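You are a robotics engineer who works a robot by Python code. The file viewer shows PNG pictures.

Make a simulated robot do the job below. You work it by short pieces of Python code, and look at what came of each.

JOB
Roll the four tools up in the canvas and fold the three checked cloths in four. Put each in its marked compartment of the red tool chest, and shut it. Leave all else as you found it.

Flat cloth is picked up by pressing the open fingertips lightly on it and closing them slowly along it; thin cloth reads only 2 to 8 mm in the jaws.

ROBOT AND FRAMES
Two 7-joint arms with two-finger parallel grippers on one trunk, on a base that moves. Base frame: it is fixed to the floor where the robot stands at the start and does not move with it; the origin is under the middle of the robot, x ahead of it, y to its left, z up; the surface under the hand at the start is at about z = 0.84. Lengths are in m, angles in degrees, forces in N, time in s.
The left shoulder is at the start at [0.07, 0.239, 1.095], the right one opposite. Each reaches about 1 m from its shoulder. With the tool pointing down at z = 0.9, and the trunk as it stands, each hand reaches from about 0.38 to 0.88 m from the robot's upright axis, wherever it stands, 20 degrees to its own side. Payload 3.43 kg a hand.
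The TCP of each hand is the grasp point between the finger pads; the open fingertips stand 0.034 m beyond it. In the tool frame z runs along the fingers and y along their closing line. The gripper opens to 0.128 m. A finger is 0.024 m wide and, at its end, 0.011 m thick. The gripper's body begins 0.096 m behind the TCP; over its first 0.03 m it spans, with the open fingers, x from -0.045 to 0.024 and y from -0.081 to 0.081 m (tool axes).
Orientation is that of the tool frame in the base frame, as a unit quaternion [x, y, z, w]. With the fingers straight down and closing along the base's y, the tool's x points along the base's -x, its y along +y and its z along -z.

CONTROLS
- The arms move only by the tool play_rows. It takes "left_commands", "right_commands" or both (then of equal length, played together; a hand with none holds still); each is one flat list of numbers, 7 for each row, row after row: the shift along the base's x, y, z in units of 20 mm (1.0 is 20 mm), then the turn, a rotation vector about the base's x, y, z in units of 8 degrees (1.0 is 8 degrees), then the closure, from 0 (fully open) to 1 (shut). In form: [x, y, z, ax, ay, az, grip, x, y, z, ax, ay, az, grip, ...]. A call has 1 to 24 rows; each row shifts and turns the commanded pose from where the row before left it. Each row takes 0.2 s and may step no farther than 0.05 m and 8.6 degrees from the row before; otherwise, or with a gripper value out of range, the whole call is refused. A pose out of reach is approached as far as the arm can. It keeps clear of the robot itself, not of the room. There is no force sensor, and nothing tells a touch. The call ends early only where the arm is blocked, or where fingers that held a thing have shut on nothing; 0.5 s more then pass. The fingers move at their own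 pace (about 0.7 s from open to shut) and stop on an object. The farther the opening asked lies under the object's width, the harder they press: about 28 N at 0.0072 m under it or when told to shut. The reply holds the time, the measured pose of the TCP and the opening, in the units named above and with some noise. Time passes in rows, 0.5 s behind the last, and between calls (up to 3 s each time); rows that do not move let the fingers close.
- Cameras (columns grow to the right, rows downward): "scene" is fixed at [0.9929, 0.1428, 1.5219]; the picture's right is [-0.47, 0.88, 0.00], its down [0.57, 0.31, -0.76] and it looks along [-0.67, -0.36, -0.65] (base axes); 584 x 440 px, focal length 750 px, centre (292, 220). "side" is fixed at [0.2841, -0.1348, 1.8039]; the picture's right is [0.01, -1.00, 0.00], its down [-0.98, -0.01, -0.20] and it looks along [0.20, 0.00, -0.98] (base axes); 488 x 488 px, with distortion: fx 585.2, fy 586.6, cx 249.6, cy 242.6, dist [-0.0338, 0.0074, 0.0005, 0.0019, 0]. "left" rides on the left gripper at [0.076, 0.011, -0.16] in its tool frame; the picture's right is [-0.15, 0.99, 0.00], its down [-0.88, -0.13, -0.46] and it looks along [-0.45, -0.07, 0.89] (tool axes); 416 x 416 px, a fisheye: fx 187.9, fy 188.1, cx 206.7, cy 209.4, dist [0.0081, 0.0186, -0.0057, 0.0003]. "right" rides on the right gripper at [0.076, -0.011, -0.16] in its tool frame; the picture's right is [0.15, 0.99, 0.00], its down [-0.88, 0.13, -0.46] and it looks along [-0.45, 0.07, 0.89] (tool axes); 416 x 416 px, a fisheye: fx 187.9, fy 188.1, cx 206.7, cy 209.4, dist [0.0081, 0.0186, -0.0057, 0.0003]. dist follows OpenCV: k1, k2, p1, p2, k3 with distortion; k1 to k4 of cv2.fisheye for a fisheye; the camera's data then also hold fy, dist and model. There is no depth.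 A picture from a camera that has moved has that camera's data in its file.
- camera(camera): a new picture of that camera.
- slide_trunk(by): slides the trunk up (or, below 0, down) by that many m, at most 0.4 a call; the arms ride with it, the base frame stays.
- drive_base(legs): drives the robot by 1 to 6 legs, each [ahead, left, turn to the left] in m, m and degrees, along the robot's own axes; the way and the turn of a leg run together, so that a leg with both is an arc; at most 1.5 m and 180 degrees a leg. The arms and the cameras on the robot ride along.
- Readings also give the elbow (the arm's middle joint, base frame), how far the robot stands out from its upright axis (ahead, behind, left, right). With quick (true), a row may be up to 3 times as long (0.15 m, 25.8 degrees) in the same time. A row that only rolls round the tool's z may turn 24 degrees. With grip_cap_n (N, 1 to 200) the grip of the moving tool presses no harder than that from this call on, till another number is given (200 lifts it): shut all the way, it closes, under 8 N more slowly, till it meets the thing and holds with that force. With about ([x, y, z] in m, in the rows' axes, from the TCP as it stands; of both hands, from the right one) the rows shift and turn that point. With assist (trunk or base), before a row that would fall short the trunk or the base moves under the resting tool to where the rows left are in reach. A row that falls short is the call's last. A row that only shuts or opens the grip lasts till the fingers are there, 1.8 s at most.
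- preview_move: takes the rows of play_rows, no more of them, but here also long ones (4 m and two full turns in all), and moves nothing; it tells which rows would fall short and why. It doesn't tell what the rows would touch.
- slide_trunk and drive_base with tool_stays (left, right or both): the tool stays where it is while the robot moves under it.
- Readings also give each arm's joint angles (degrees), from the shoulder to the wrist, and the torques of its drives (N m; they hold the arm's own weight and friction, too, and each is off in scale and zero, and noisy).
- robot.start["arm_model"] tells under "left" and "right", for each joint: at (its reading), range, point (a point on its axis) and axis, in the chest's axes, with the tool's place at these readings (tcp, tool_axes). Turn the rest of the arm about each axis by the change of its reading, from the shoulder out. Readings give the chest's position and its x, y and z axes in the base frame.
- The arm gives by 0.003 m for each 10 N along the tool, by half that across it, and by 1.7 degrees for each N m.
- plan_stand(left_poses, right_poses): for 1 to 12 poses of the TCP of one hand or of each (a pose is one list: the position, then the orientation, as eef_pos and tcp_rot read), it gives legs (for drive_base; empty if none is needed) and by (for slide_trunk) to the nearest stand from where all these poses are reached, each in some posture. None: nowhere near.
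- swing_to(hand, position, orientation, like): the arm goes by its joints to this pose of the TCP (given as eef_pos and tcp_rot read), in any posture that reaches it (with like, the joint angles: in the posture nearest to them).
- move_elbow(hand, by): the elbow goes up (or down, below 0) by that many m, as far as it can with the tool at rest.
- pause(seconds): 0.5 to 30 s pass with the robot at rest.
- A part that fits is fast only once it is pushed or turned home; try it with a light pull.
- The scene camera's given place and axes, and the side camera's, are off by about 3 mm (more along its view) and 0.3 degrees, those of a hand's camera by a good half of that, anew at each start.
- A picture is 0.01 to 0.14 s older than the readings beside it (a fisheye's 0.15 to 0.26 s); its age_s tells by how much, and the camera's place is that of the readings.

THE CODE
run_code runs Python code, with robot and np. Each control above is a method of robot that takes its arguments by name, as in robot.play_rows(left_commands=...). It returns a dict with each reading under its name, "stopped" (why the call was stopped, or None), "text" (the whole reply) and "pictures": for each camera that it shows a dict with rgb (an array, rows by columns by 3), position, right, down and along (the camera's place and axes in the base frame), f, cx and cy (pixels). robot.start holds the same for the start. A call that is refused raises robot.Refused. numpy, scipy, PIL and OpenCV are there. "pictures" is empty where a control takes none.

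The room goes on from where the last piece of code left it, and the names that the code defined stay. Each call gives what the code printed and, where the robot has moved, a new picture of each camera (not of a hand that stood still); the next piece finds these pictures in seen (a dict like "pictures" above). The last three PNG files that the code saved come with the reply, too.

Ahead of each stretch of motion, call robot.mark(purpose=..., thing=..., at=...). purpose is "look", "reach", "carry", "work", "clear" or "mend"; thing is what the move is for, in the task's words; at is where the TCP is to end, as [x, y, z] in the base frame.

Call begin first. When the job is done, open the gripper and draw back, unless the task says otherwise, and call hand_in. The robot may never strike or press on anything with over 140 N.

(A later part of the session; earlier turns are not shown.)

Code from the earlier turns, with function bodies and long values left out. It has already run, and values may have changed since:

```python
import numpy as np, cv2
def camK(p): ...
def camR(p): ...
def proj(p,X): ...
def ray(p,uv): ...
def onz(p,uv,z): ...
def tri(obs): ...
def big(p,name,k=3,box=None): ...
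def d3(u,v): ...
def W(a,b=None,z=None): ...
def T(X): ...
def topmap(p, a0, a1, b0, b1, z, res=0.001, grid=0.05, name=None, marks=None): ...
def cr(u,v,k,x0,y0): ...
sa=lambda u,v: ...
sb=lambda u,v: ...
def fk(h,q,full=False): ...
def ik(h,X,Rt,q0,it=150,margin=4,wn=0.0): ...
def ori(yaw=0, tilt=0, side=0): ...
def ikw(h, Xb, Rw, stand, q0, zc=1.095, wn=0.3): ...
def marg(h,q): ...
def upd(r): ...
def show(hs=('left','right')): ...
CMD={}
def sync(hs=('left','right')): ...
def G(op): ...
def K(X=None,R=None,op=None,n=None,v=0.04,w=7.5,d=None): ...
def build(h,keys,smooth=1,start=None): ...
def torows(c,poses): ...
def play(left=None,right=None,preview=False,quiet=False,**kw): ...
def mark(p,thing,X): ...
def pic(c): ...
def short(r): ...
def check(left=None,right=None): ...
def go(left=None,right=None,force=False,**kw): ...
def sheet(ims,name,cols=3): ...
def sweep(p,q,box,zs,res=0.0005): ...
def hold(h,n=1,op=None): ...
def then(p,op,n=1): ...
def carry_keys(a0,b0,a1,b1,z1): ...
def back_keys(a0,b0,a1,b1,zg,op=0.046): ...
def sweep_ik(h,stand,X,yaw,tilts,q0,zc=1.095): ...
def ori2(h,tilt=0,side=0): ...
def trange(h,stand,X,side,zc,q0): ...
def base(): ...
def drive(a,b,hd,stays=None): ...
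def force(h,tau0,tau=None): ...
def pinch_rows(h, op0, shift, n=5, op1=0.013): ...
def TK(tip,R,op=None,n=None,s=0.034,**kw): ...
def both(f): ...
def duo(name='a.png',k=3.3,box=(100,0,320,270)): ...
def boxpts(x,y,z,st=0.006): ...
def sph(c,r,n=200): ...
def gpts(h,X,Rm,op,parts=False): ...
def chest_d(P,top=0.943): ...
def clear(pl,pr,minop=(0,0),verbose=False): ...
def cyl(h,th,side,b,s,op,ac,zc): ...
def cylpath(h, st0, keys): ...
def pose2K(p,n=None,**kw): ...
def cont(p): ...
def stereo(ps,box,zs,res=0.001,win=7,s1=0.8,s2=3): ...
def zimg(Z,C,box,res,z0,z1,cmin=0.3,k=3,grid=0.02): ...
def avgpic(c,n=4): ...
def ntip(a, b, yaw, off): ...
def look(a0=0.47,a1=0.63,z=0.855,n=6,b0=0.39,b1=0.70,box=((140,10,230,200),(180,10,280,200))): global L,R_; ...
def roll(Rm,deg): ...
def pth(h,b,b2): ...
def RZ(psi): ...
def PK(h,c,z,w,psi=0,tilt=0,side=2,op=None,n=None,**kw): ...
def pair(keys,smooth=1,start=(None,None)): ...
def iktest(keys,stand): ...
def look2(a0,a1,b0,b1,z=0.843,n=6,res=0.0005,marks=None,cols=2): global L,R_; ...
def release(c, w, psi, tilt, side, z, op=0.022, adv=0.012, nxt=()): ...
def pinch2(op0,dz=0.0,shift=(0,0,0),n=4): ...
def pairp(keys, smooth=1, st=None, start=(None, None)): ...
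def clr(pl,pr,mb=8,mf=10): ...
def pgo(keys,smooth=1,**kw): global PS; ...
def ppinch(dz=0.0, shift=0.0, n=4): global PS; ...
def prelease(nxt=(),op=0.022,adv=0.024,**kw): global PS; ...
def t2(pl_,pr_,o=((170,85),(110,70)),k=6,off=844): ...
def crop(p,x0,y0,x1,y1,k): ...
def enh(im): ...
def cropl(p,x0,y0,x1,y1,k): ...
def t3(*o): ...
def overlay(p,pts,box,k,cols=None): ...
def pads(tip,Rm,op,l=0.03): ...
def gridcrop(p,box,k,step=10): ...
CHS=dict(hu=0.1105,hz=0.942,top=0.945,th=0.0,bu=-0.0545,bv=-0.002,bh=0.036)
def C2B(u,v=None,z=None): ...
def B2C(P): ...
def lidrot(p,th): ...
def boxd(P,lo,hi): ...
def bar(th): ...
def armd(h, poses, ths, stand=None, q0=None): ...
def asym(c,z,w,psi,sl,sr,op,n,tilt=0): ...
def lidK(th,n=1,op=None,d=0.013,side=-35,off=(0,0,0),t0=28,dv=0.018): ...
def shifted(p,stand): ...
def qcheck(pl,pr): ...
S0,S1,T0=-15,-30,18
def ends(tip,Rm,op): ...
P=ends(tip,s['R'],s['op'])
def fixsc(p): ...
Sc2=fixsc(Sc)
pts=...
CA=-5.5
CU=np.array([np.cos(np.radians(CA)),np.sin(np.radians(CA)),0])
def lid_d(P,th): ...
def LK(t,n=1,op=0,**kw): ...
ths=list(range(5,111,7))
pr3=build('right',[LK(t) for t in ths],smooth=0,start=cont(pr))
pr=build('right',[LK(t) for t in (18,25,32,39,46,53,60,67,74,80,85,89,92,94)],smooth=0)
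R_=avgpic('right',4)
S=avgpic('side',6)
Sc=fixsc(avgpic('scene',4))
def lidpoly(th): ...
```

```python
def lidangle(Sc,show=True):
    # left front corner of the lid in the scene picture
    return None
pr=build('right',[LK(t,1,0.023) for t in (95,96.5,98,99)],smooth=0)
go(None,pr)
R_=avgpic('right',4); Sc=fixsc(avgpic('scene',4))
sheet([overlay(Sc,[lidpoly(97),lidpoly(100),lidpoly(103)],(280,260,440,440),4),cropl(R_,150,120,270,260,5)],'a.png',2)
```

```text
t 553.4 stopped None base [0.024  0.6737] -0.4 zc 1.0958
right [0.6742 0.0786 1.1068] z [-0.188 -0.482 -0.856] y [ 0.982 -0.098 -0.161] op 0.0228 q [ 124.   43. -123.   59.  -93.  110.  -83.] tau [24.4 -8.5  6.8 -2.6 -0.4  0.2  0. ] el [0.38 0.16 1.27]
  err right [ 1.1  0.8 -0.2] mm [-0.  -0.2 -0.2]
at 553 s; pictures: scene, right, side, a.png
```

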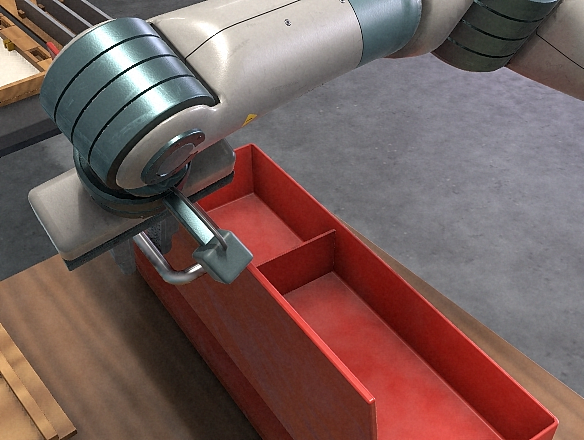

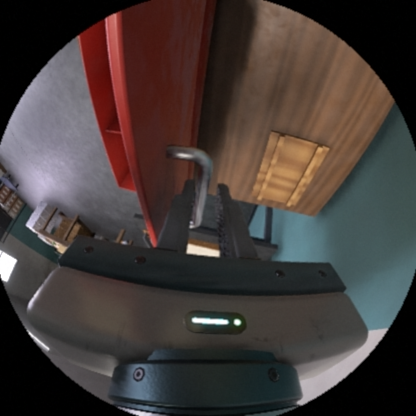

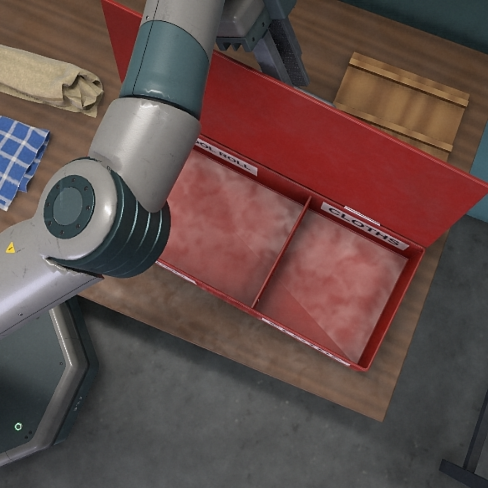

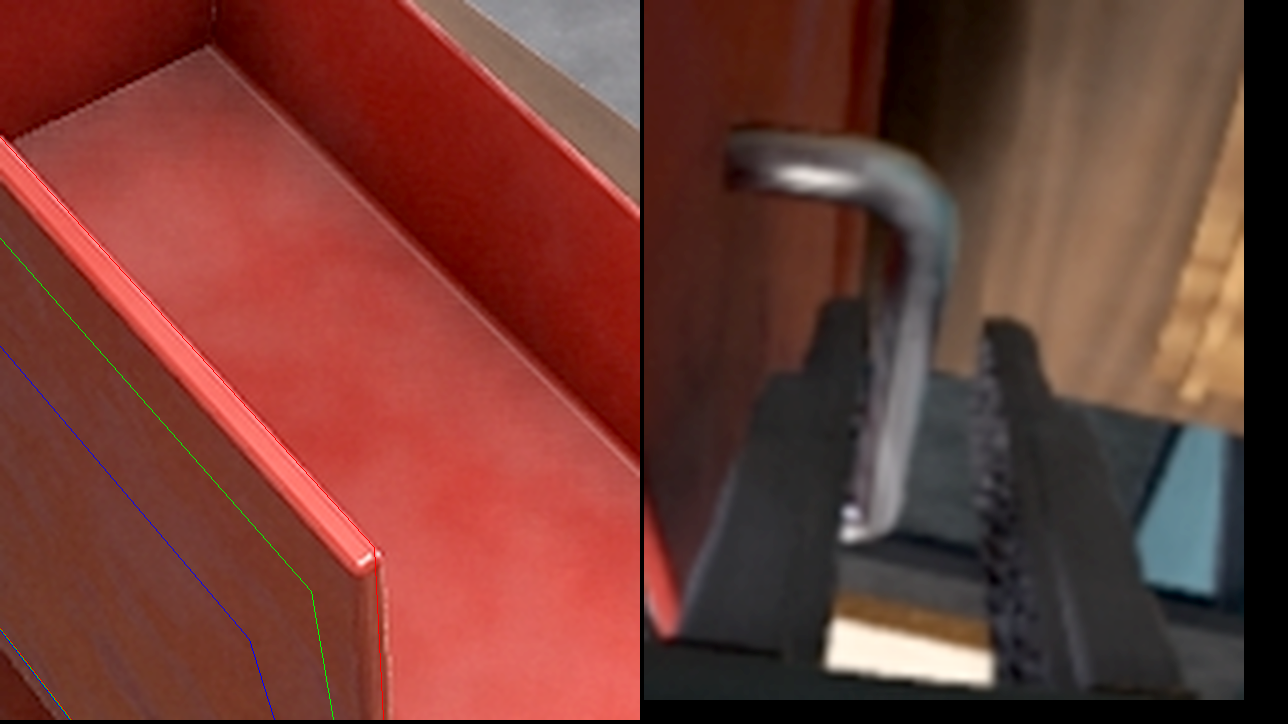

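```python
pr=build('right',[LK(t,1,0.023) for t in (100.3,101.5,101.7,101,100.4)],smooth=0)
go(None,pr)
R_=avgpic('right',4); Sc=fixsc(avgpic('scene',4))
sheet([overlay(Sc,[lidpoly(97),lidpoly(100),lidpoly(103)],(280,260,440,440),4),cropl(R_,150,120,270,260,5)],'a.png',2)
```

```text
t 555.2 stopped None base [0.024  0.6737] -0.4 zc 1.0958
right [0.6783 0.0782 1.1055] z [-0.198 -0.48  -0.854] y [ 0.98  -0.091 -0.176] op 0.0226 q [ 123.   42. -123.   58.  -93.  110.  -84.] tau [24.4 -8.8  6.8 -2.9 -0.4  0.3 -0. ] el [0.39 0.17 1.27]
  err right [1.2 0.8 0.2] mm [ 0.2 -0.1  0.2]
at 555 s; pictures: scene, right, side, a.png
```

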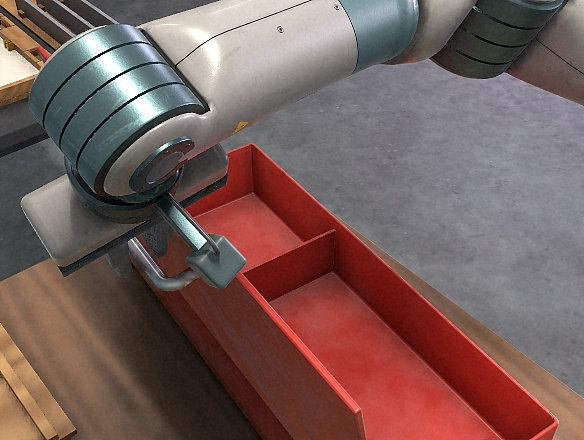

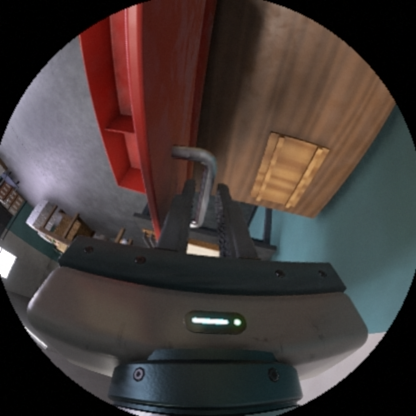

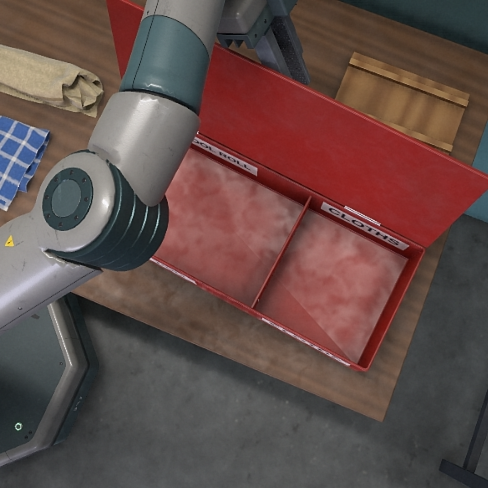

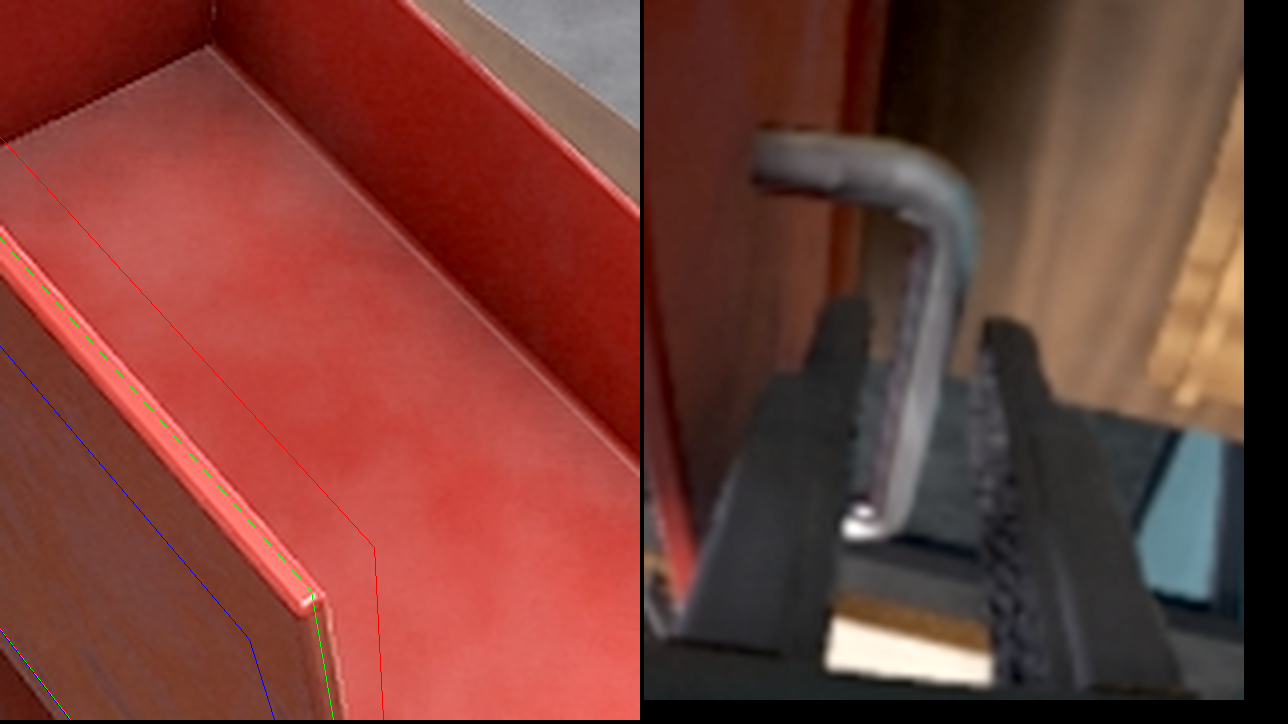

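```python
TH=100.3
SL,SR=17,23
k=LK(100.4,3,0.023,d=-0.10)
pre=asym((0.708,0.908),0.878,0.042,-93,SL,SR,0.059,3); mid=asym((0.69,0.895),0.925,0.06,-80,18,20,0.059,8)
pr=build('right',[dict(k,n=4),TK((0.67,0.36,1.19),RZ(-15)@ori2('right',-3,-12),0.04,7),TK((0.62,0.62,1.07),RZ(-45)@ori2('right',0,8),0.05,8),mid[1],pre[1]])
pl=hold('left',9)+build('left',[TK((0.72,0.93,0.94),RZ(-50)@ori2('left',8,19),0.05,9),dict(mid[0],n=9),pre[0]])
print(len(pl),len(pr)); clear(pl,pr); print(qcheck(pl,pr))
print(armd('right',pr,[TH]*len(pr)).round(0).astype(int)[::2])
```

```text
31 31
rows 31 min mm [finger-finger, body, ltip, rtip, lbody, rbody, chest] [ 62.  16.  34.  34. 149. 141. 151.] at [30 30 30 30 30 30  0]
OK
[[ 100    7   45   95    0  393  186 1268  122   39 -123   52  -93  110  -87]
 [ 100   13   95  136    0  408  233 1299  125   31 -131   43  -85  111  -92]
 [ 100   27  134  168    0  418  280 1323  128   24 -141   36  -74  111  -94]
 [ 100   27  142  192    0  403  289 1349  132   22 -142   44  -64  111  -82]
 [ 100   31  151  210    0  392  297 1366  135   21 -139   50  -57  110  -70]
 [ 100   42  170  228    0  384  308 1380  137   20 -135   55  -51  108  -58]
 [ 100   61  158  230    0  375  308 1389  138   20 -133   65  -46  101  -43]
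 [ 100  118  155  230    0  368  311 1397  140   20 -133   75  -42   91  -27]
 [ 100  175  167  237    0  366  324 1404  141   18 -132   83  -39   79  -13]
 [ 100  231  202  253    0  365  349 1413  142   15 -132   90  -38   67    1]
 [ 100  290  256  280    0  371  402 1417  141    7 -133   93  -38   57   15]
 [ 100  353  318  318    0  375  473 1413  141   -2 -135   92  -37   48   29]
 [ 100  417  385  364    0  371  551 1398  140  -13 -138   89  -35   42   42]
 [ 100  484  453  369    0  395  593 1351  133  -19 -132   82  -50   46   64]
 [ 100  516  488  314    0  441  598 1279  120  -19 -121   74  -71   59   82]
 [ 100  531  503  280    0  469  600 1206  108  -19 -110   67  -87   72   89]]
at 555 s; pictures: scene, side
```

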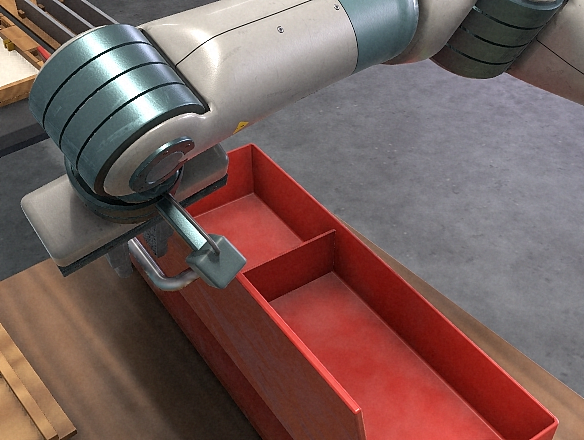

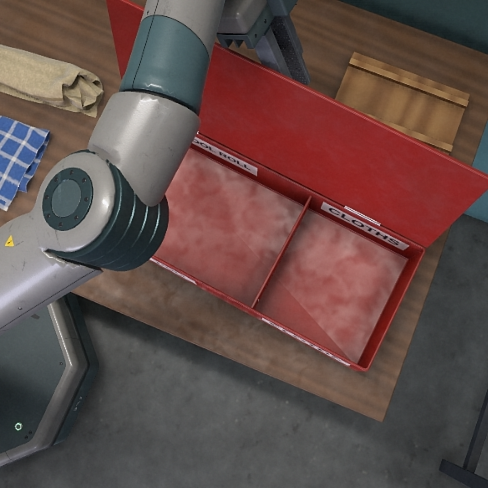

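```python
mark('clear','lid of the red tool chest',T(pr[8][0])); go(None,pr[:9],quiet=True)
mark('reach','grey checked cloth',(0.708,0.908,0.91)); go(pl[9:],pr[9:])
look2(0.60,0.82,0.74,1.08,z=0.843,res=0.0005)
duo('b.png',k=2.6,box=(70,0,350,270))
```

```text
t 564.2 stopped None base [0.024  0.6737] -0.4 zc 1.0954
left [0.7602 0.9056 0.9094] z [-0.296  0.017 -0.955] y [0.055 0.999 0.001] op 0.06 q [ 101.   19. -111.   48.  -64.  100. -157.] tau [34.8 -0.4  6.7 -3.   0.2  0.2 -0.1] el [0.51 1.02 1.16]
right [0.6542 0.911  0.9099] z [ 0.389 -0.022 -0.921] y [-0.052 -0.999  0.002] op 0.0578 q [ 113.  -20. -116.   70.  -80.   66.   90.] tau [23.6  6.2  6.3 -4.3 -0.2  0.2  0. ] el [0.46 0.61 1.24]
  err left [ 0.3  0.3 -0.5] mm [ 0.1  0.2 -0.1]
  err right [1.4 0.1 0. ] mm [-0.1  0.1 -0. ]
at 564 s; pictures: scene, right, left, side, a.png, b.png
```

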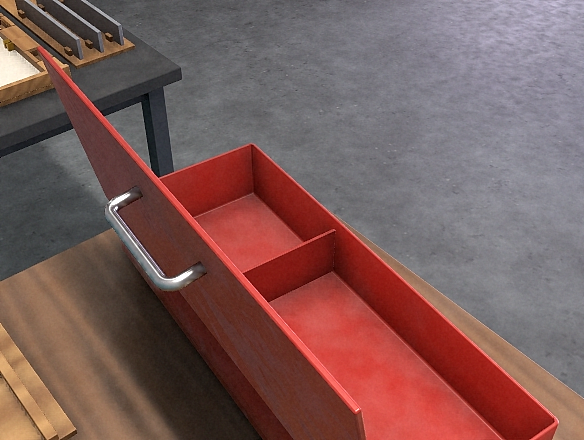

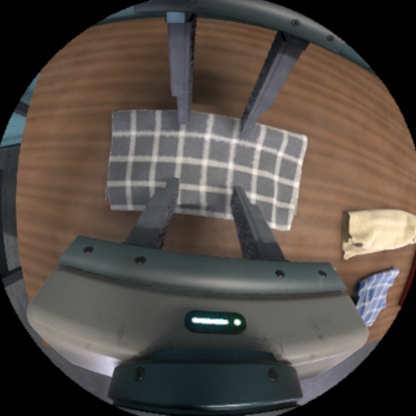

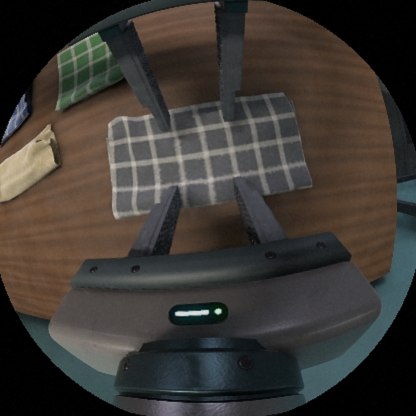

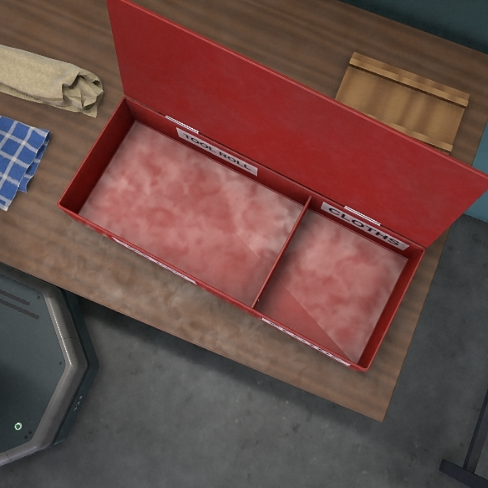

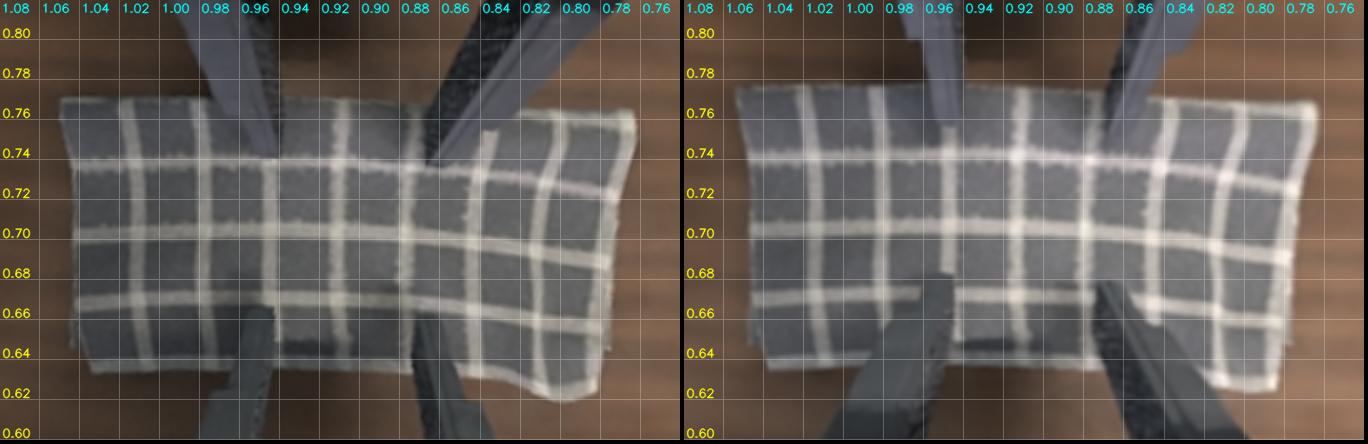

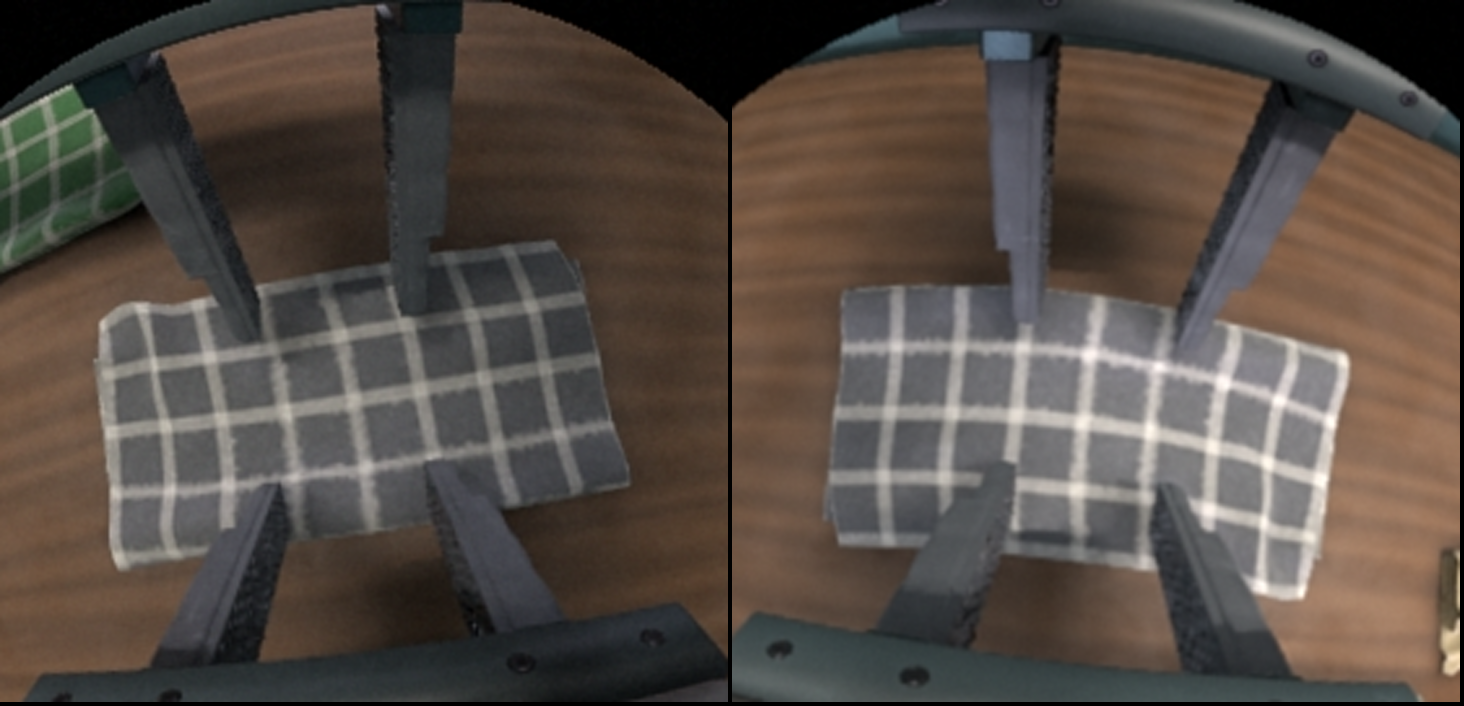

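```python
SL,SR=19.5,24
k1=asym((0.7125,0.9083),0.853,0.0385,-90.6,SL,SR,0.059,2); k2=asym((0.7125,0.9083),0.8448,0.0385,-90.6,SL,SR,0.059,2)
pl=build('left',[k1[0],k2[0]]); pr=build('right',[k1[1],k2[1]]); clr(pl,pr)
mark('reach','grey checked cloth',(0.7125,0.9083,0.877)); go(pl,pr)
```

```text
rows 5 min mm [finger-finger, body, ltip, rtip, lbody, rbody, chest] [ 55.  18.   1.   1. 112. 106. 494.] at [2 0 4 4 4 4 4]
t 565.8 stopped None base [0.0239 0.6737] -0.4 zc 1.0961
left [0.7627 0.9086 0.8778] z [-0.339  0.004 -0.941] y [0.012 1.    0.   ] op 0.0585 q [  97.   17. -111.   41.  -64.  101. -158.] tau [31.8  0.3  4.9 -3.  -0.1 -0.2 -0.1] el [0.52 1.   1.14]
right [0.6609 0.909  0.8779] z [ 0.411 -0.004 -0.912] y [-0.009 -1.    -0.   ] op 0.0578 q [ 109.  -19. -116.   71.  -87.   66.   91.] tau [22.5  4.2  6.4 -2.6  0.2  0.4 -0. ] el [0.47 0.6  1.21]
  err left [0.3 0.8 1. ] mm [ 0.   0.3 -0.1]
  err right [0.7 0.1 1.3] mm [ 0.  -0.2  0.1]
at 566 s; pictures: scene, right, left, side
```

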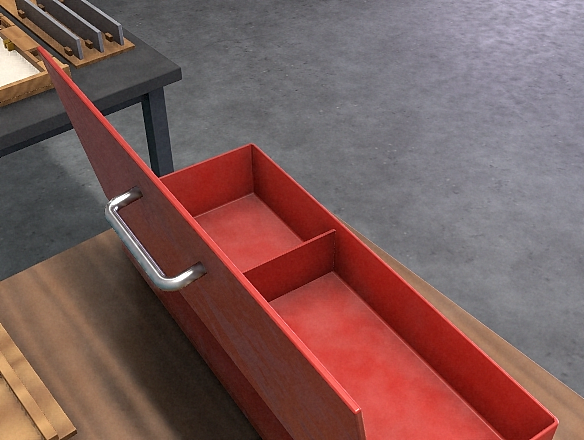

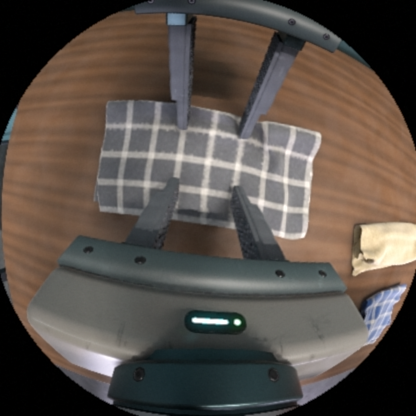

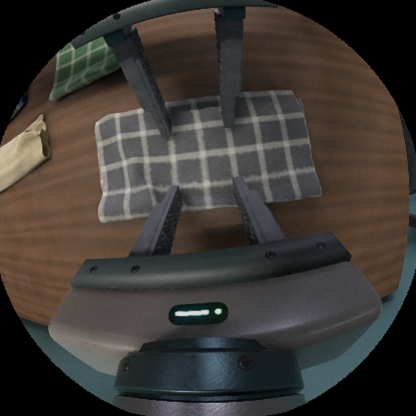

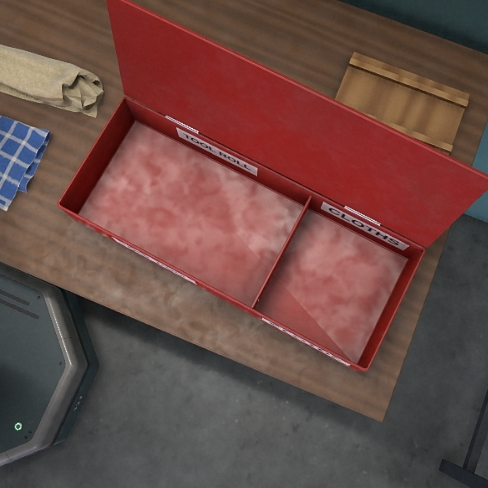

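```python
go(*pinch2(0.059,0,(0,0,0),9))
k=asym((0.706,0.907),0.90,0.0385,-90,SL,SR,0,3)
pl=build('left',[dict(k[0],op=None)]); pr=build('right',[dict(k[1],op=None)]); clr(pl,pr)
mark('work','grey checked cloth',(0.706,0.907,0.932)); go(pl,pr)
duo('b.png',k=2.6,box=(70,0,350,270))
S=avgpic('side',8); Sc=fixsc(avgpic('scene',8))
sheet([gridcrop(S,(240,180,440,385),5,20),gridcrop(Sc,(150,130,350,320),5,20)],'a.png',2)
```

```text
t 574.5 stopped None base [0.024  0.6736] -0.4 zc 1.096
left [0.7626 0.9079 0.8776] z [-0.338  0.004 -0.941] y [0.007 1.    0.002] op 0.0044 q [  97.   17. -111.   41.  -64.  101. -158.] tau [32.6  1.   4.8 -2.5 -0.4 -0.1 -0. ] el [0.52 1.01 1.14]
right [0.6613 0.9089 0.878 ] z [ 0.411 -0.007 -0.911] y [-0.008 -1.     0.004] op 0.0104 q [ 109.  -19. -116.   71.  -87.   66.   91.] tau [23.   3.8  6.8 -2.9  0.1 -0.   0. ] el [0.47 0.6  1.21]
  err left [0.3 0.1 0.8] mm [0.1 0.2 0.2]
  err right [1.1 0.1 1.4] mm [-0.2 -0.3  0.1]
rows 4 min mm [finger-finger, body, ltip, rtip, lbody, rbody, chest] [ 55.  23.  10.  10. 121. 115. 494.] at [1 1 0 0 0 0 0]
t 575.9 stopped None base [0.024  0.6737] -0.4 zc 1.096
left [0.7564 0.9074 0.932 ] z [-0.339 -0.002 -0.941] y [-0.     1.    -0.002] op 0.003 q [ 101.   18. -110.   44.  -63.  105. -155.] tau [34.9  0.4  7.6 -2.1  0.1 -0.  -0.1] el [0.51 1.01 1.17]
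right [0.6548 0.9073 0.9318] z [ 0.405  0.001 -0.914] y [-0.001 -1.    -0.001] op 0.0103 q [ 113.  -18. -112.   72.  -84.   69.   89.] tau [24.6  5.6  7.3 -3.3  0.   0.1  0. ] el [0.47 0.59 1.24]
  err left [0.5 0.4 0. ] mm [-0.1  0.3  0. ]
  err right [ 1.1  0.3 -0. ] mm [ 0.1  0.1 -0. ]
at 576 s; pictures: scene, right, left, side, b.png
```

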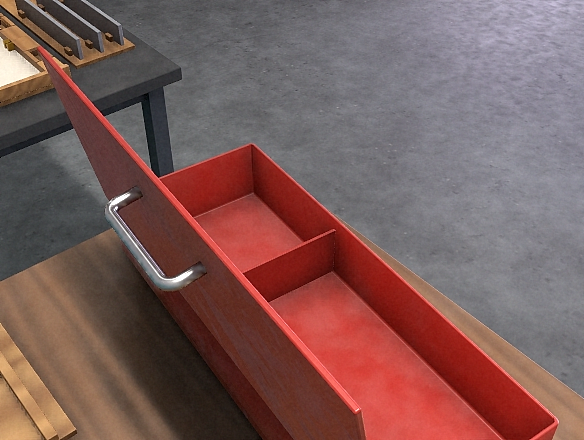

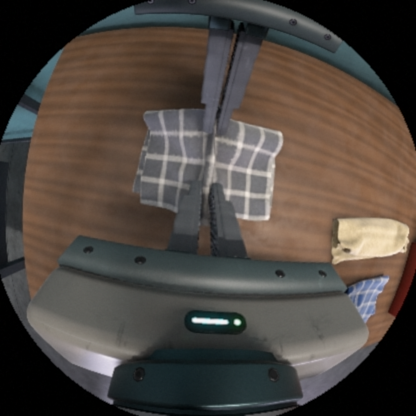

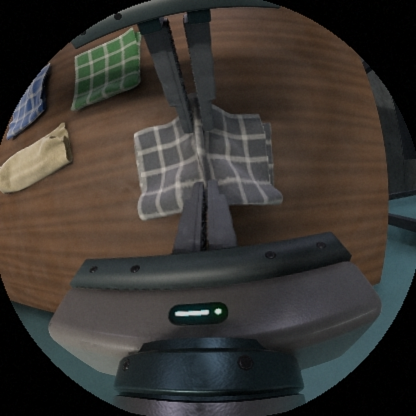

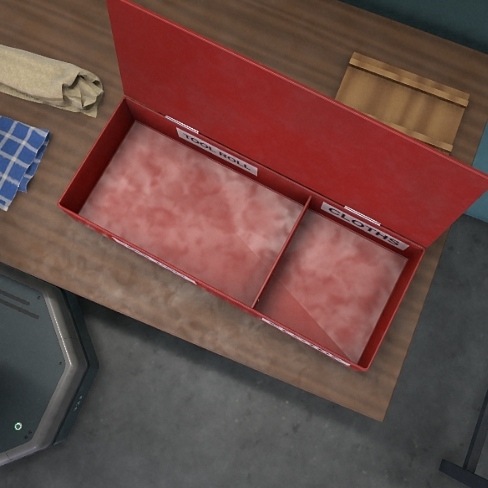

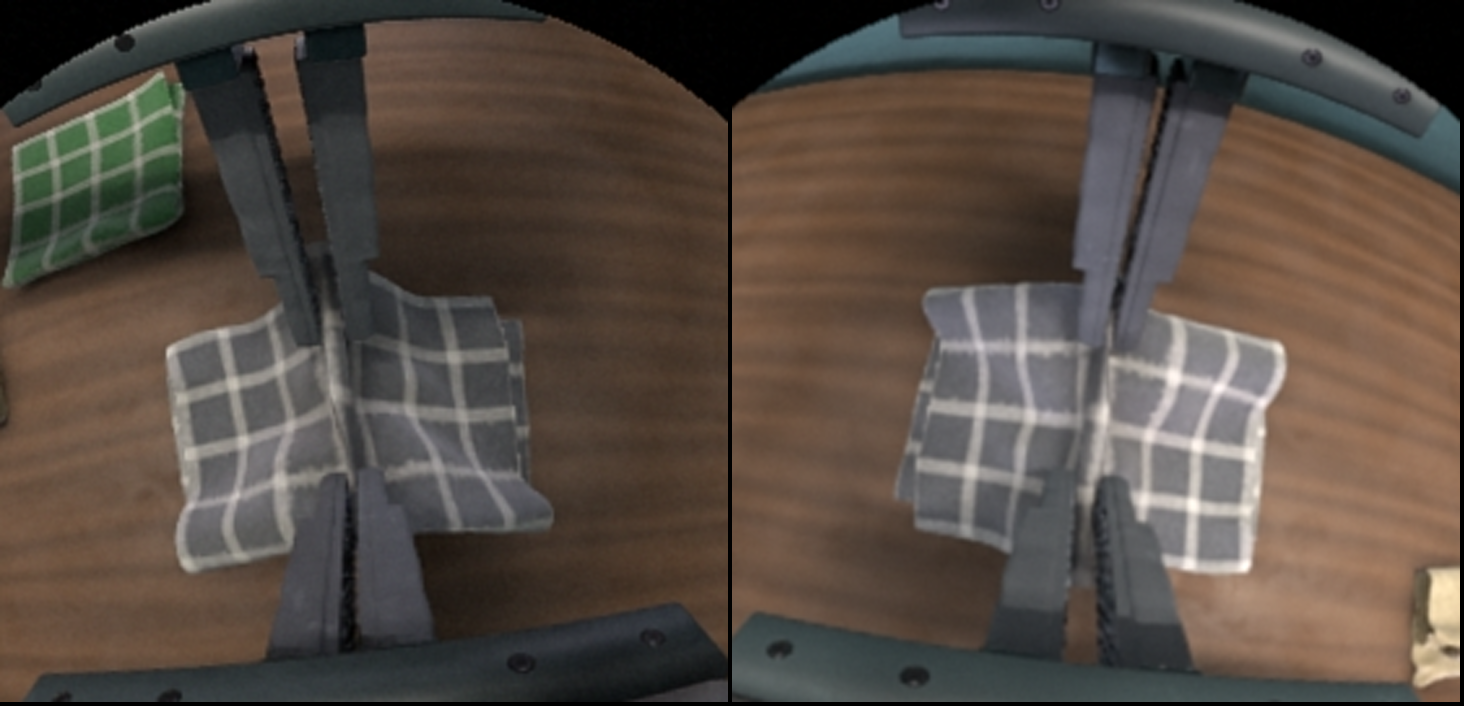

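```python
k=asym((0.7125,0.9083),0.8465,0.0385,-90.6,SL,SR,0,5)
pl=build('left',[dict(k[0],op=None)]); pr=build('right',[dict(k[1],op=None)]); clr(pl,pr)
mark('mend','grey checked cloth',(0.7125,0.9083,0.878)); go(pl,pr)
L,R_=avgpic('left',10),avgpic('right',10)
sheet([cropl(L,110,70,310,250,3.6),cropl(R_,110,70,310,250,3.6)],'b.png',2)
look2(0.60,0.82,0.76,1.06,z=0.843,res=0.0005)
```

```text
rows 6 min mm [finger-finger, body, ltip, rtip, lbody, rbody, chest] [ 55.  23.   2.   2. 114. 108. 494.] at [2 2 5 5 5 5 3]
t 577.6 stopped None base [0.0239 0.6737] -0.4 zc 1.0961
left [0.7626 0.9087 0.8792] z [-0.335  0.    -0.942] y [ 0.008  1.    -0.002] op 0.003 q [  97.   17. -110.   42.  -65.  101. -158.] tau [32.7 -0.6  5.2 -2.1 -0.1 -0.8 -0.1] el [0.52 1.01 1.14]
right [0.6612 0.9094 0.8802] z [ 0.407 -0.003 -0.914] y [-0.009 -1.    -0.001] op 0.0103 q [ 108.  -19. -115.   71.  -88.   66.   91.] tau [22.6  3.6  6.4 -2.3  0.3  0.1  0. ] el [0.48 0.6  1.21]
  err left [0.3 1.  0.7] mm [-0.1  0.1  0.2]
  err right [1.  0.6 1.9] mm [ 0.1 -0.   0.1]
at 578 s; pictures: scene, right, left, side, b.png, a.png
```

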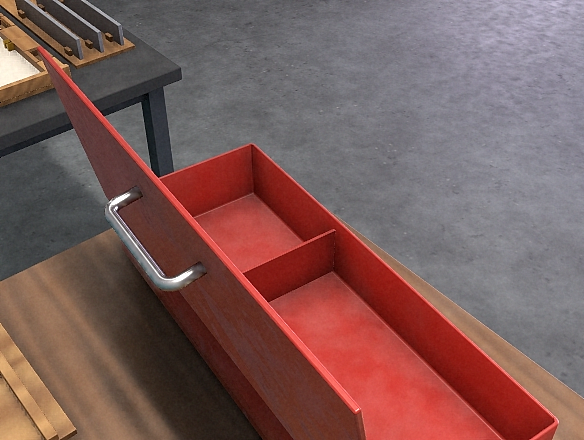

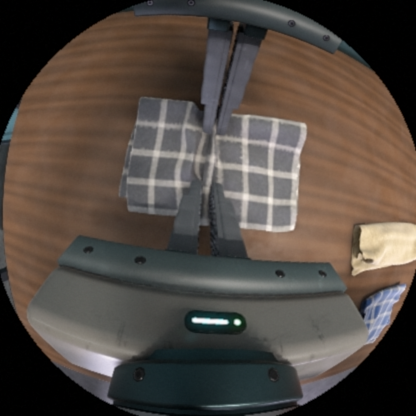

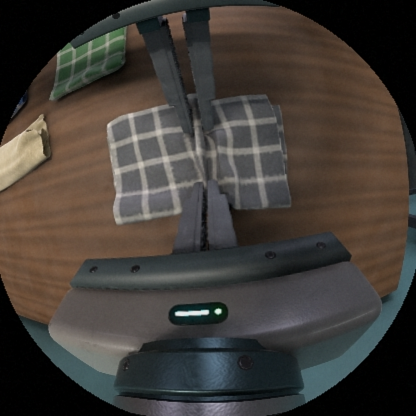

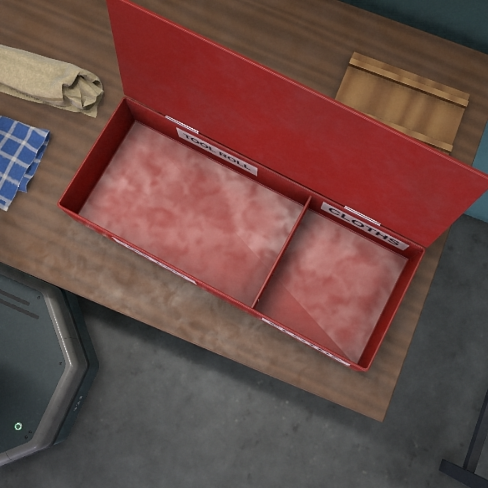

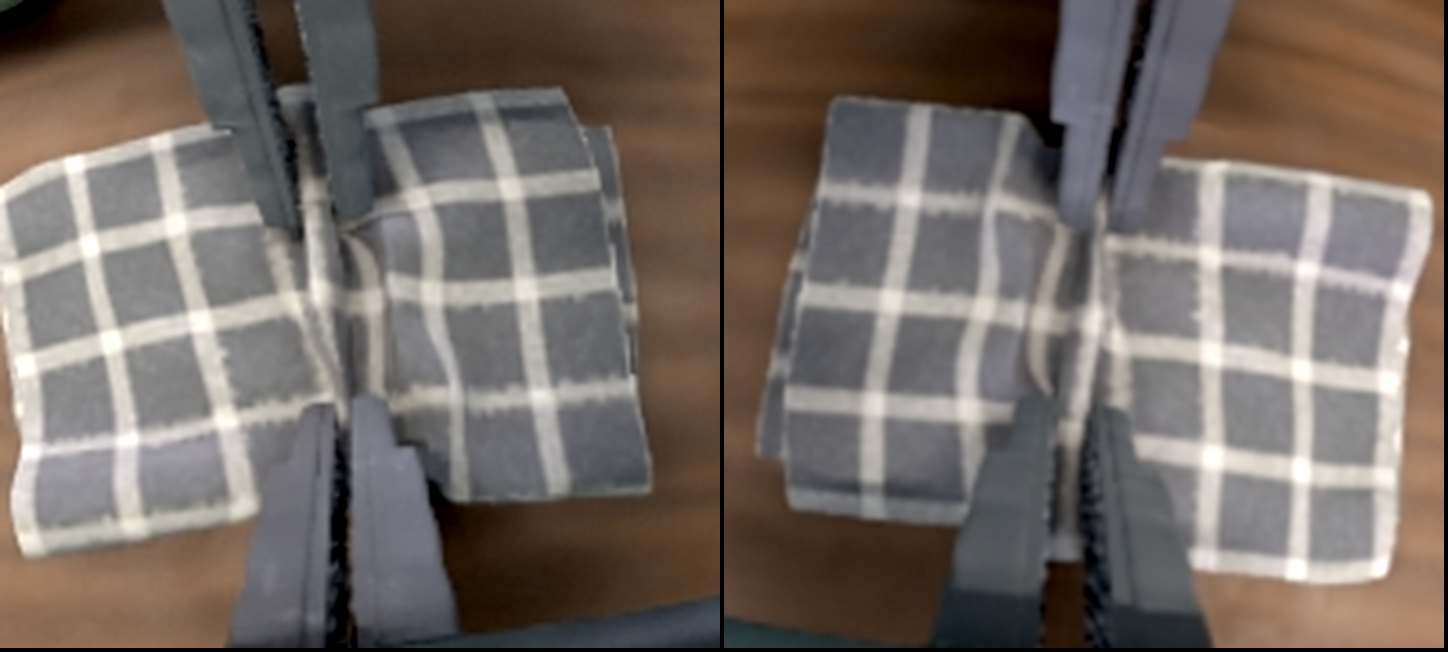

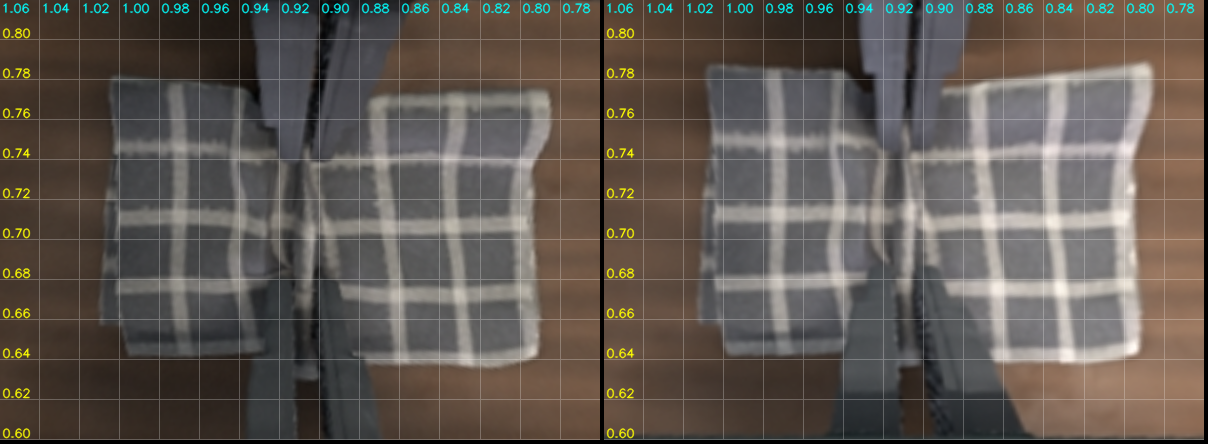

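```python
c=CMD['right']; X0=T(c['X'])
pr=build('right',[K(X0,None,0.04,5),K(X0+np.array([0,-0.001,0.009]),None,0.04,2)],smooth=0)
go(None,pr)
L,R_=avgpic('left',10),avgpic('right',10)
sheet([cropl(L,110,70,310,250,3.6),cropl(R_,110,70,310,250,3.6)],'b.png',2)
look2(0.60,0.82,0.76,1.06,z=0.843,res=0.0005)
```

```text
t 594.3 stopped None base [0.024  0.6737] -0.4 zc 1.096
right [0.6611 0.9074 0.8869] z [ 0.408 -0.006 -0.913] y [-0.008 -1.     0.003] op 0.0403 q [ 109.  -19. -115.   71.  -87.   67.   90.] tau [25.1  5.1  7.5 -3.5 -0.2  0.2 -0. ] el [0.47 0.6  1.21]
  err right [ 0.9 -0.4 -0.4] mm [-0.2 -0.1  0.2]
at 594 s; pictures: scene, right, side, b.png, a.png
```

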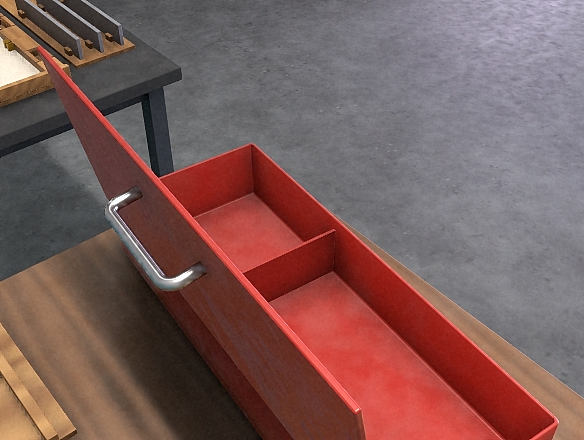

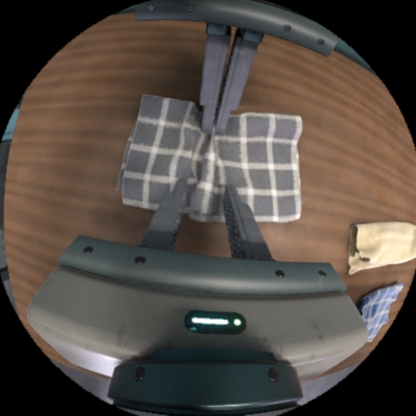

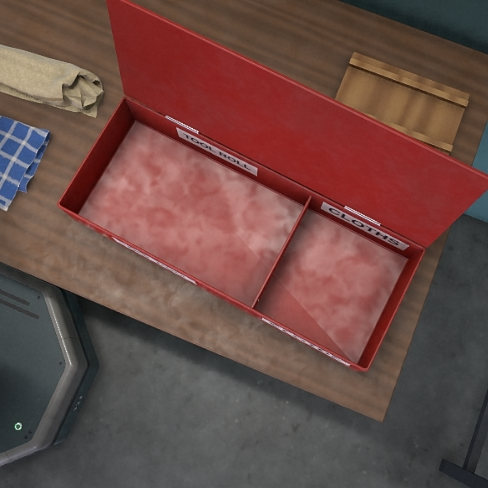

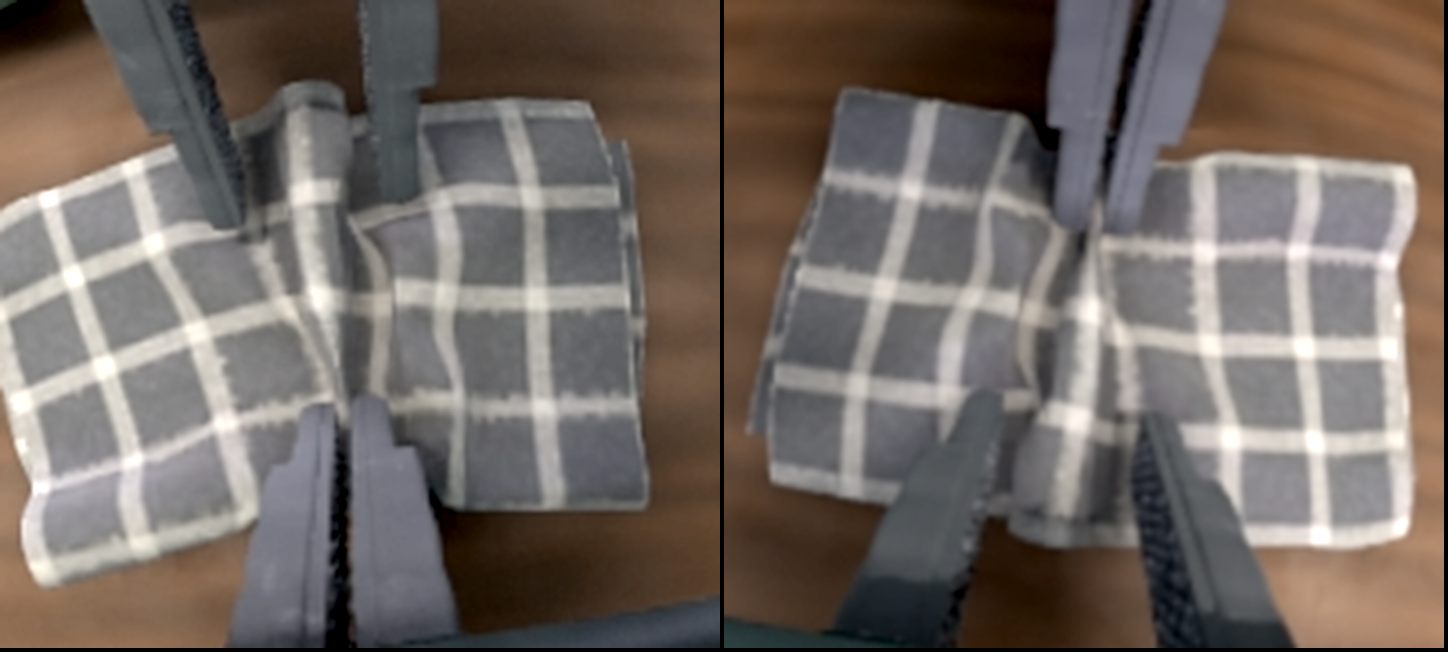

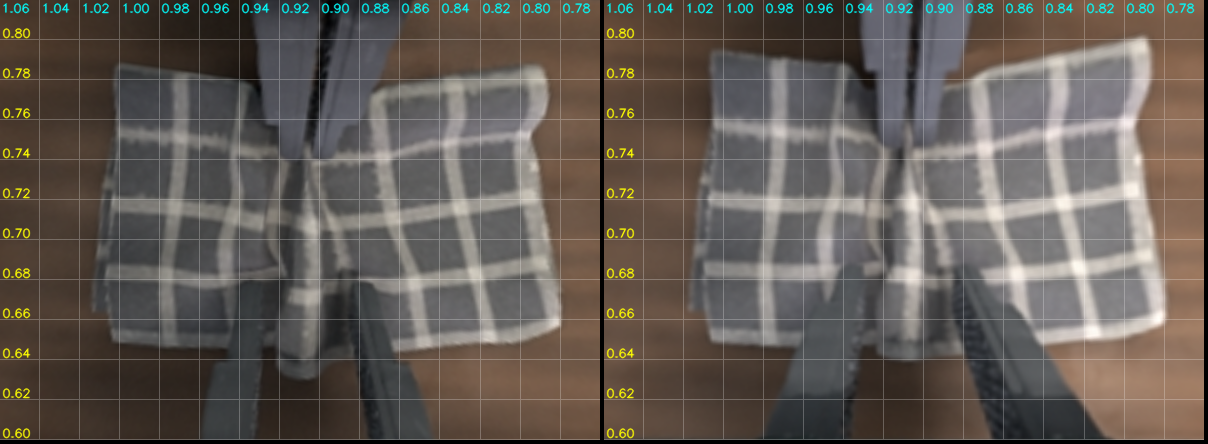

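```python
kd=asym((0.7125,0.9095),0.8460,0.0385,-90.6,SL,SR,None,1); ku=asym((0.7125,0.909),0.860,0.0385,-90.6,SL,SR,None,2)
pr=build('right',[dict(kd[1],n=2,op=0.046),dict(kd[1],n=7,op=0.088),dict(ku[1],op=0.088)],smooth=0)
pl=build('left',[dict(kd[0],n=2,op=0.012),dict(kd[0],n=7,op=0.066),dict(ku[0],op=0.066)],smooth=0)
clr(pl,pr); go(pl,pr)
L,R_=avgpic('left',10),avgpic('right',10)
sheet([cropl(L,90,70,330,250,3),cropl(R_,90,70,330,250,3)],'b.png',2)
look2(0.60,0.82,0.74,1.08,z=0.843,res=0.0005)
```

```text
rows 11 min mm [finger-finger, body, ltip, rtip, lbody, rbody, chest] [ 55.  23.   2.   2. 113. 107. 495.] at [9 1 1 1 1 1 0]
t 621.0 stopped None base [0.024  0.6737] -0.4 zc 1.096
left [0.7626 0.9096 0.8915] z [-0.334  0.003 -0.943] y [0.008 1.    0.   ] op 0.0659 q [  98.   17. -110.   42.  -65.  102. -157.] tau [34.2 -0.   6.  -2.2  0.2  0.4 -0.1] el [0.51 1.01 1.14]
right [0.6606 0.9097 0.8916] z [ 0.406 -0.008 -0.914] y [-0.008 -1.     0.005] op 0.0882 q [ 109.  -19. -114.   70.  -87.   67.   90.] tau [24.8  5.3  7.4 -4.4 -0.2  0.3 -0.1] el [0.47 0.6  1.21]
  err left [ 0.2  1.1 -0.5] mm [ 0.  -0.   0.1]
  err right [ 0.4  0.2 -0.2] mm [-0.3  0.1  0.1]
at 621 s; pictures: scene, right, left, side, b.png, a.png
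```

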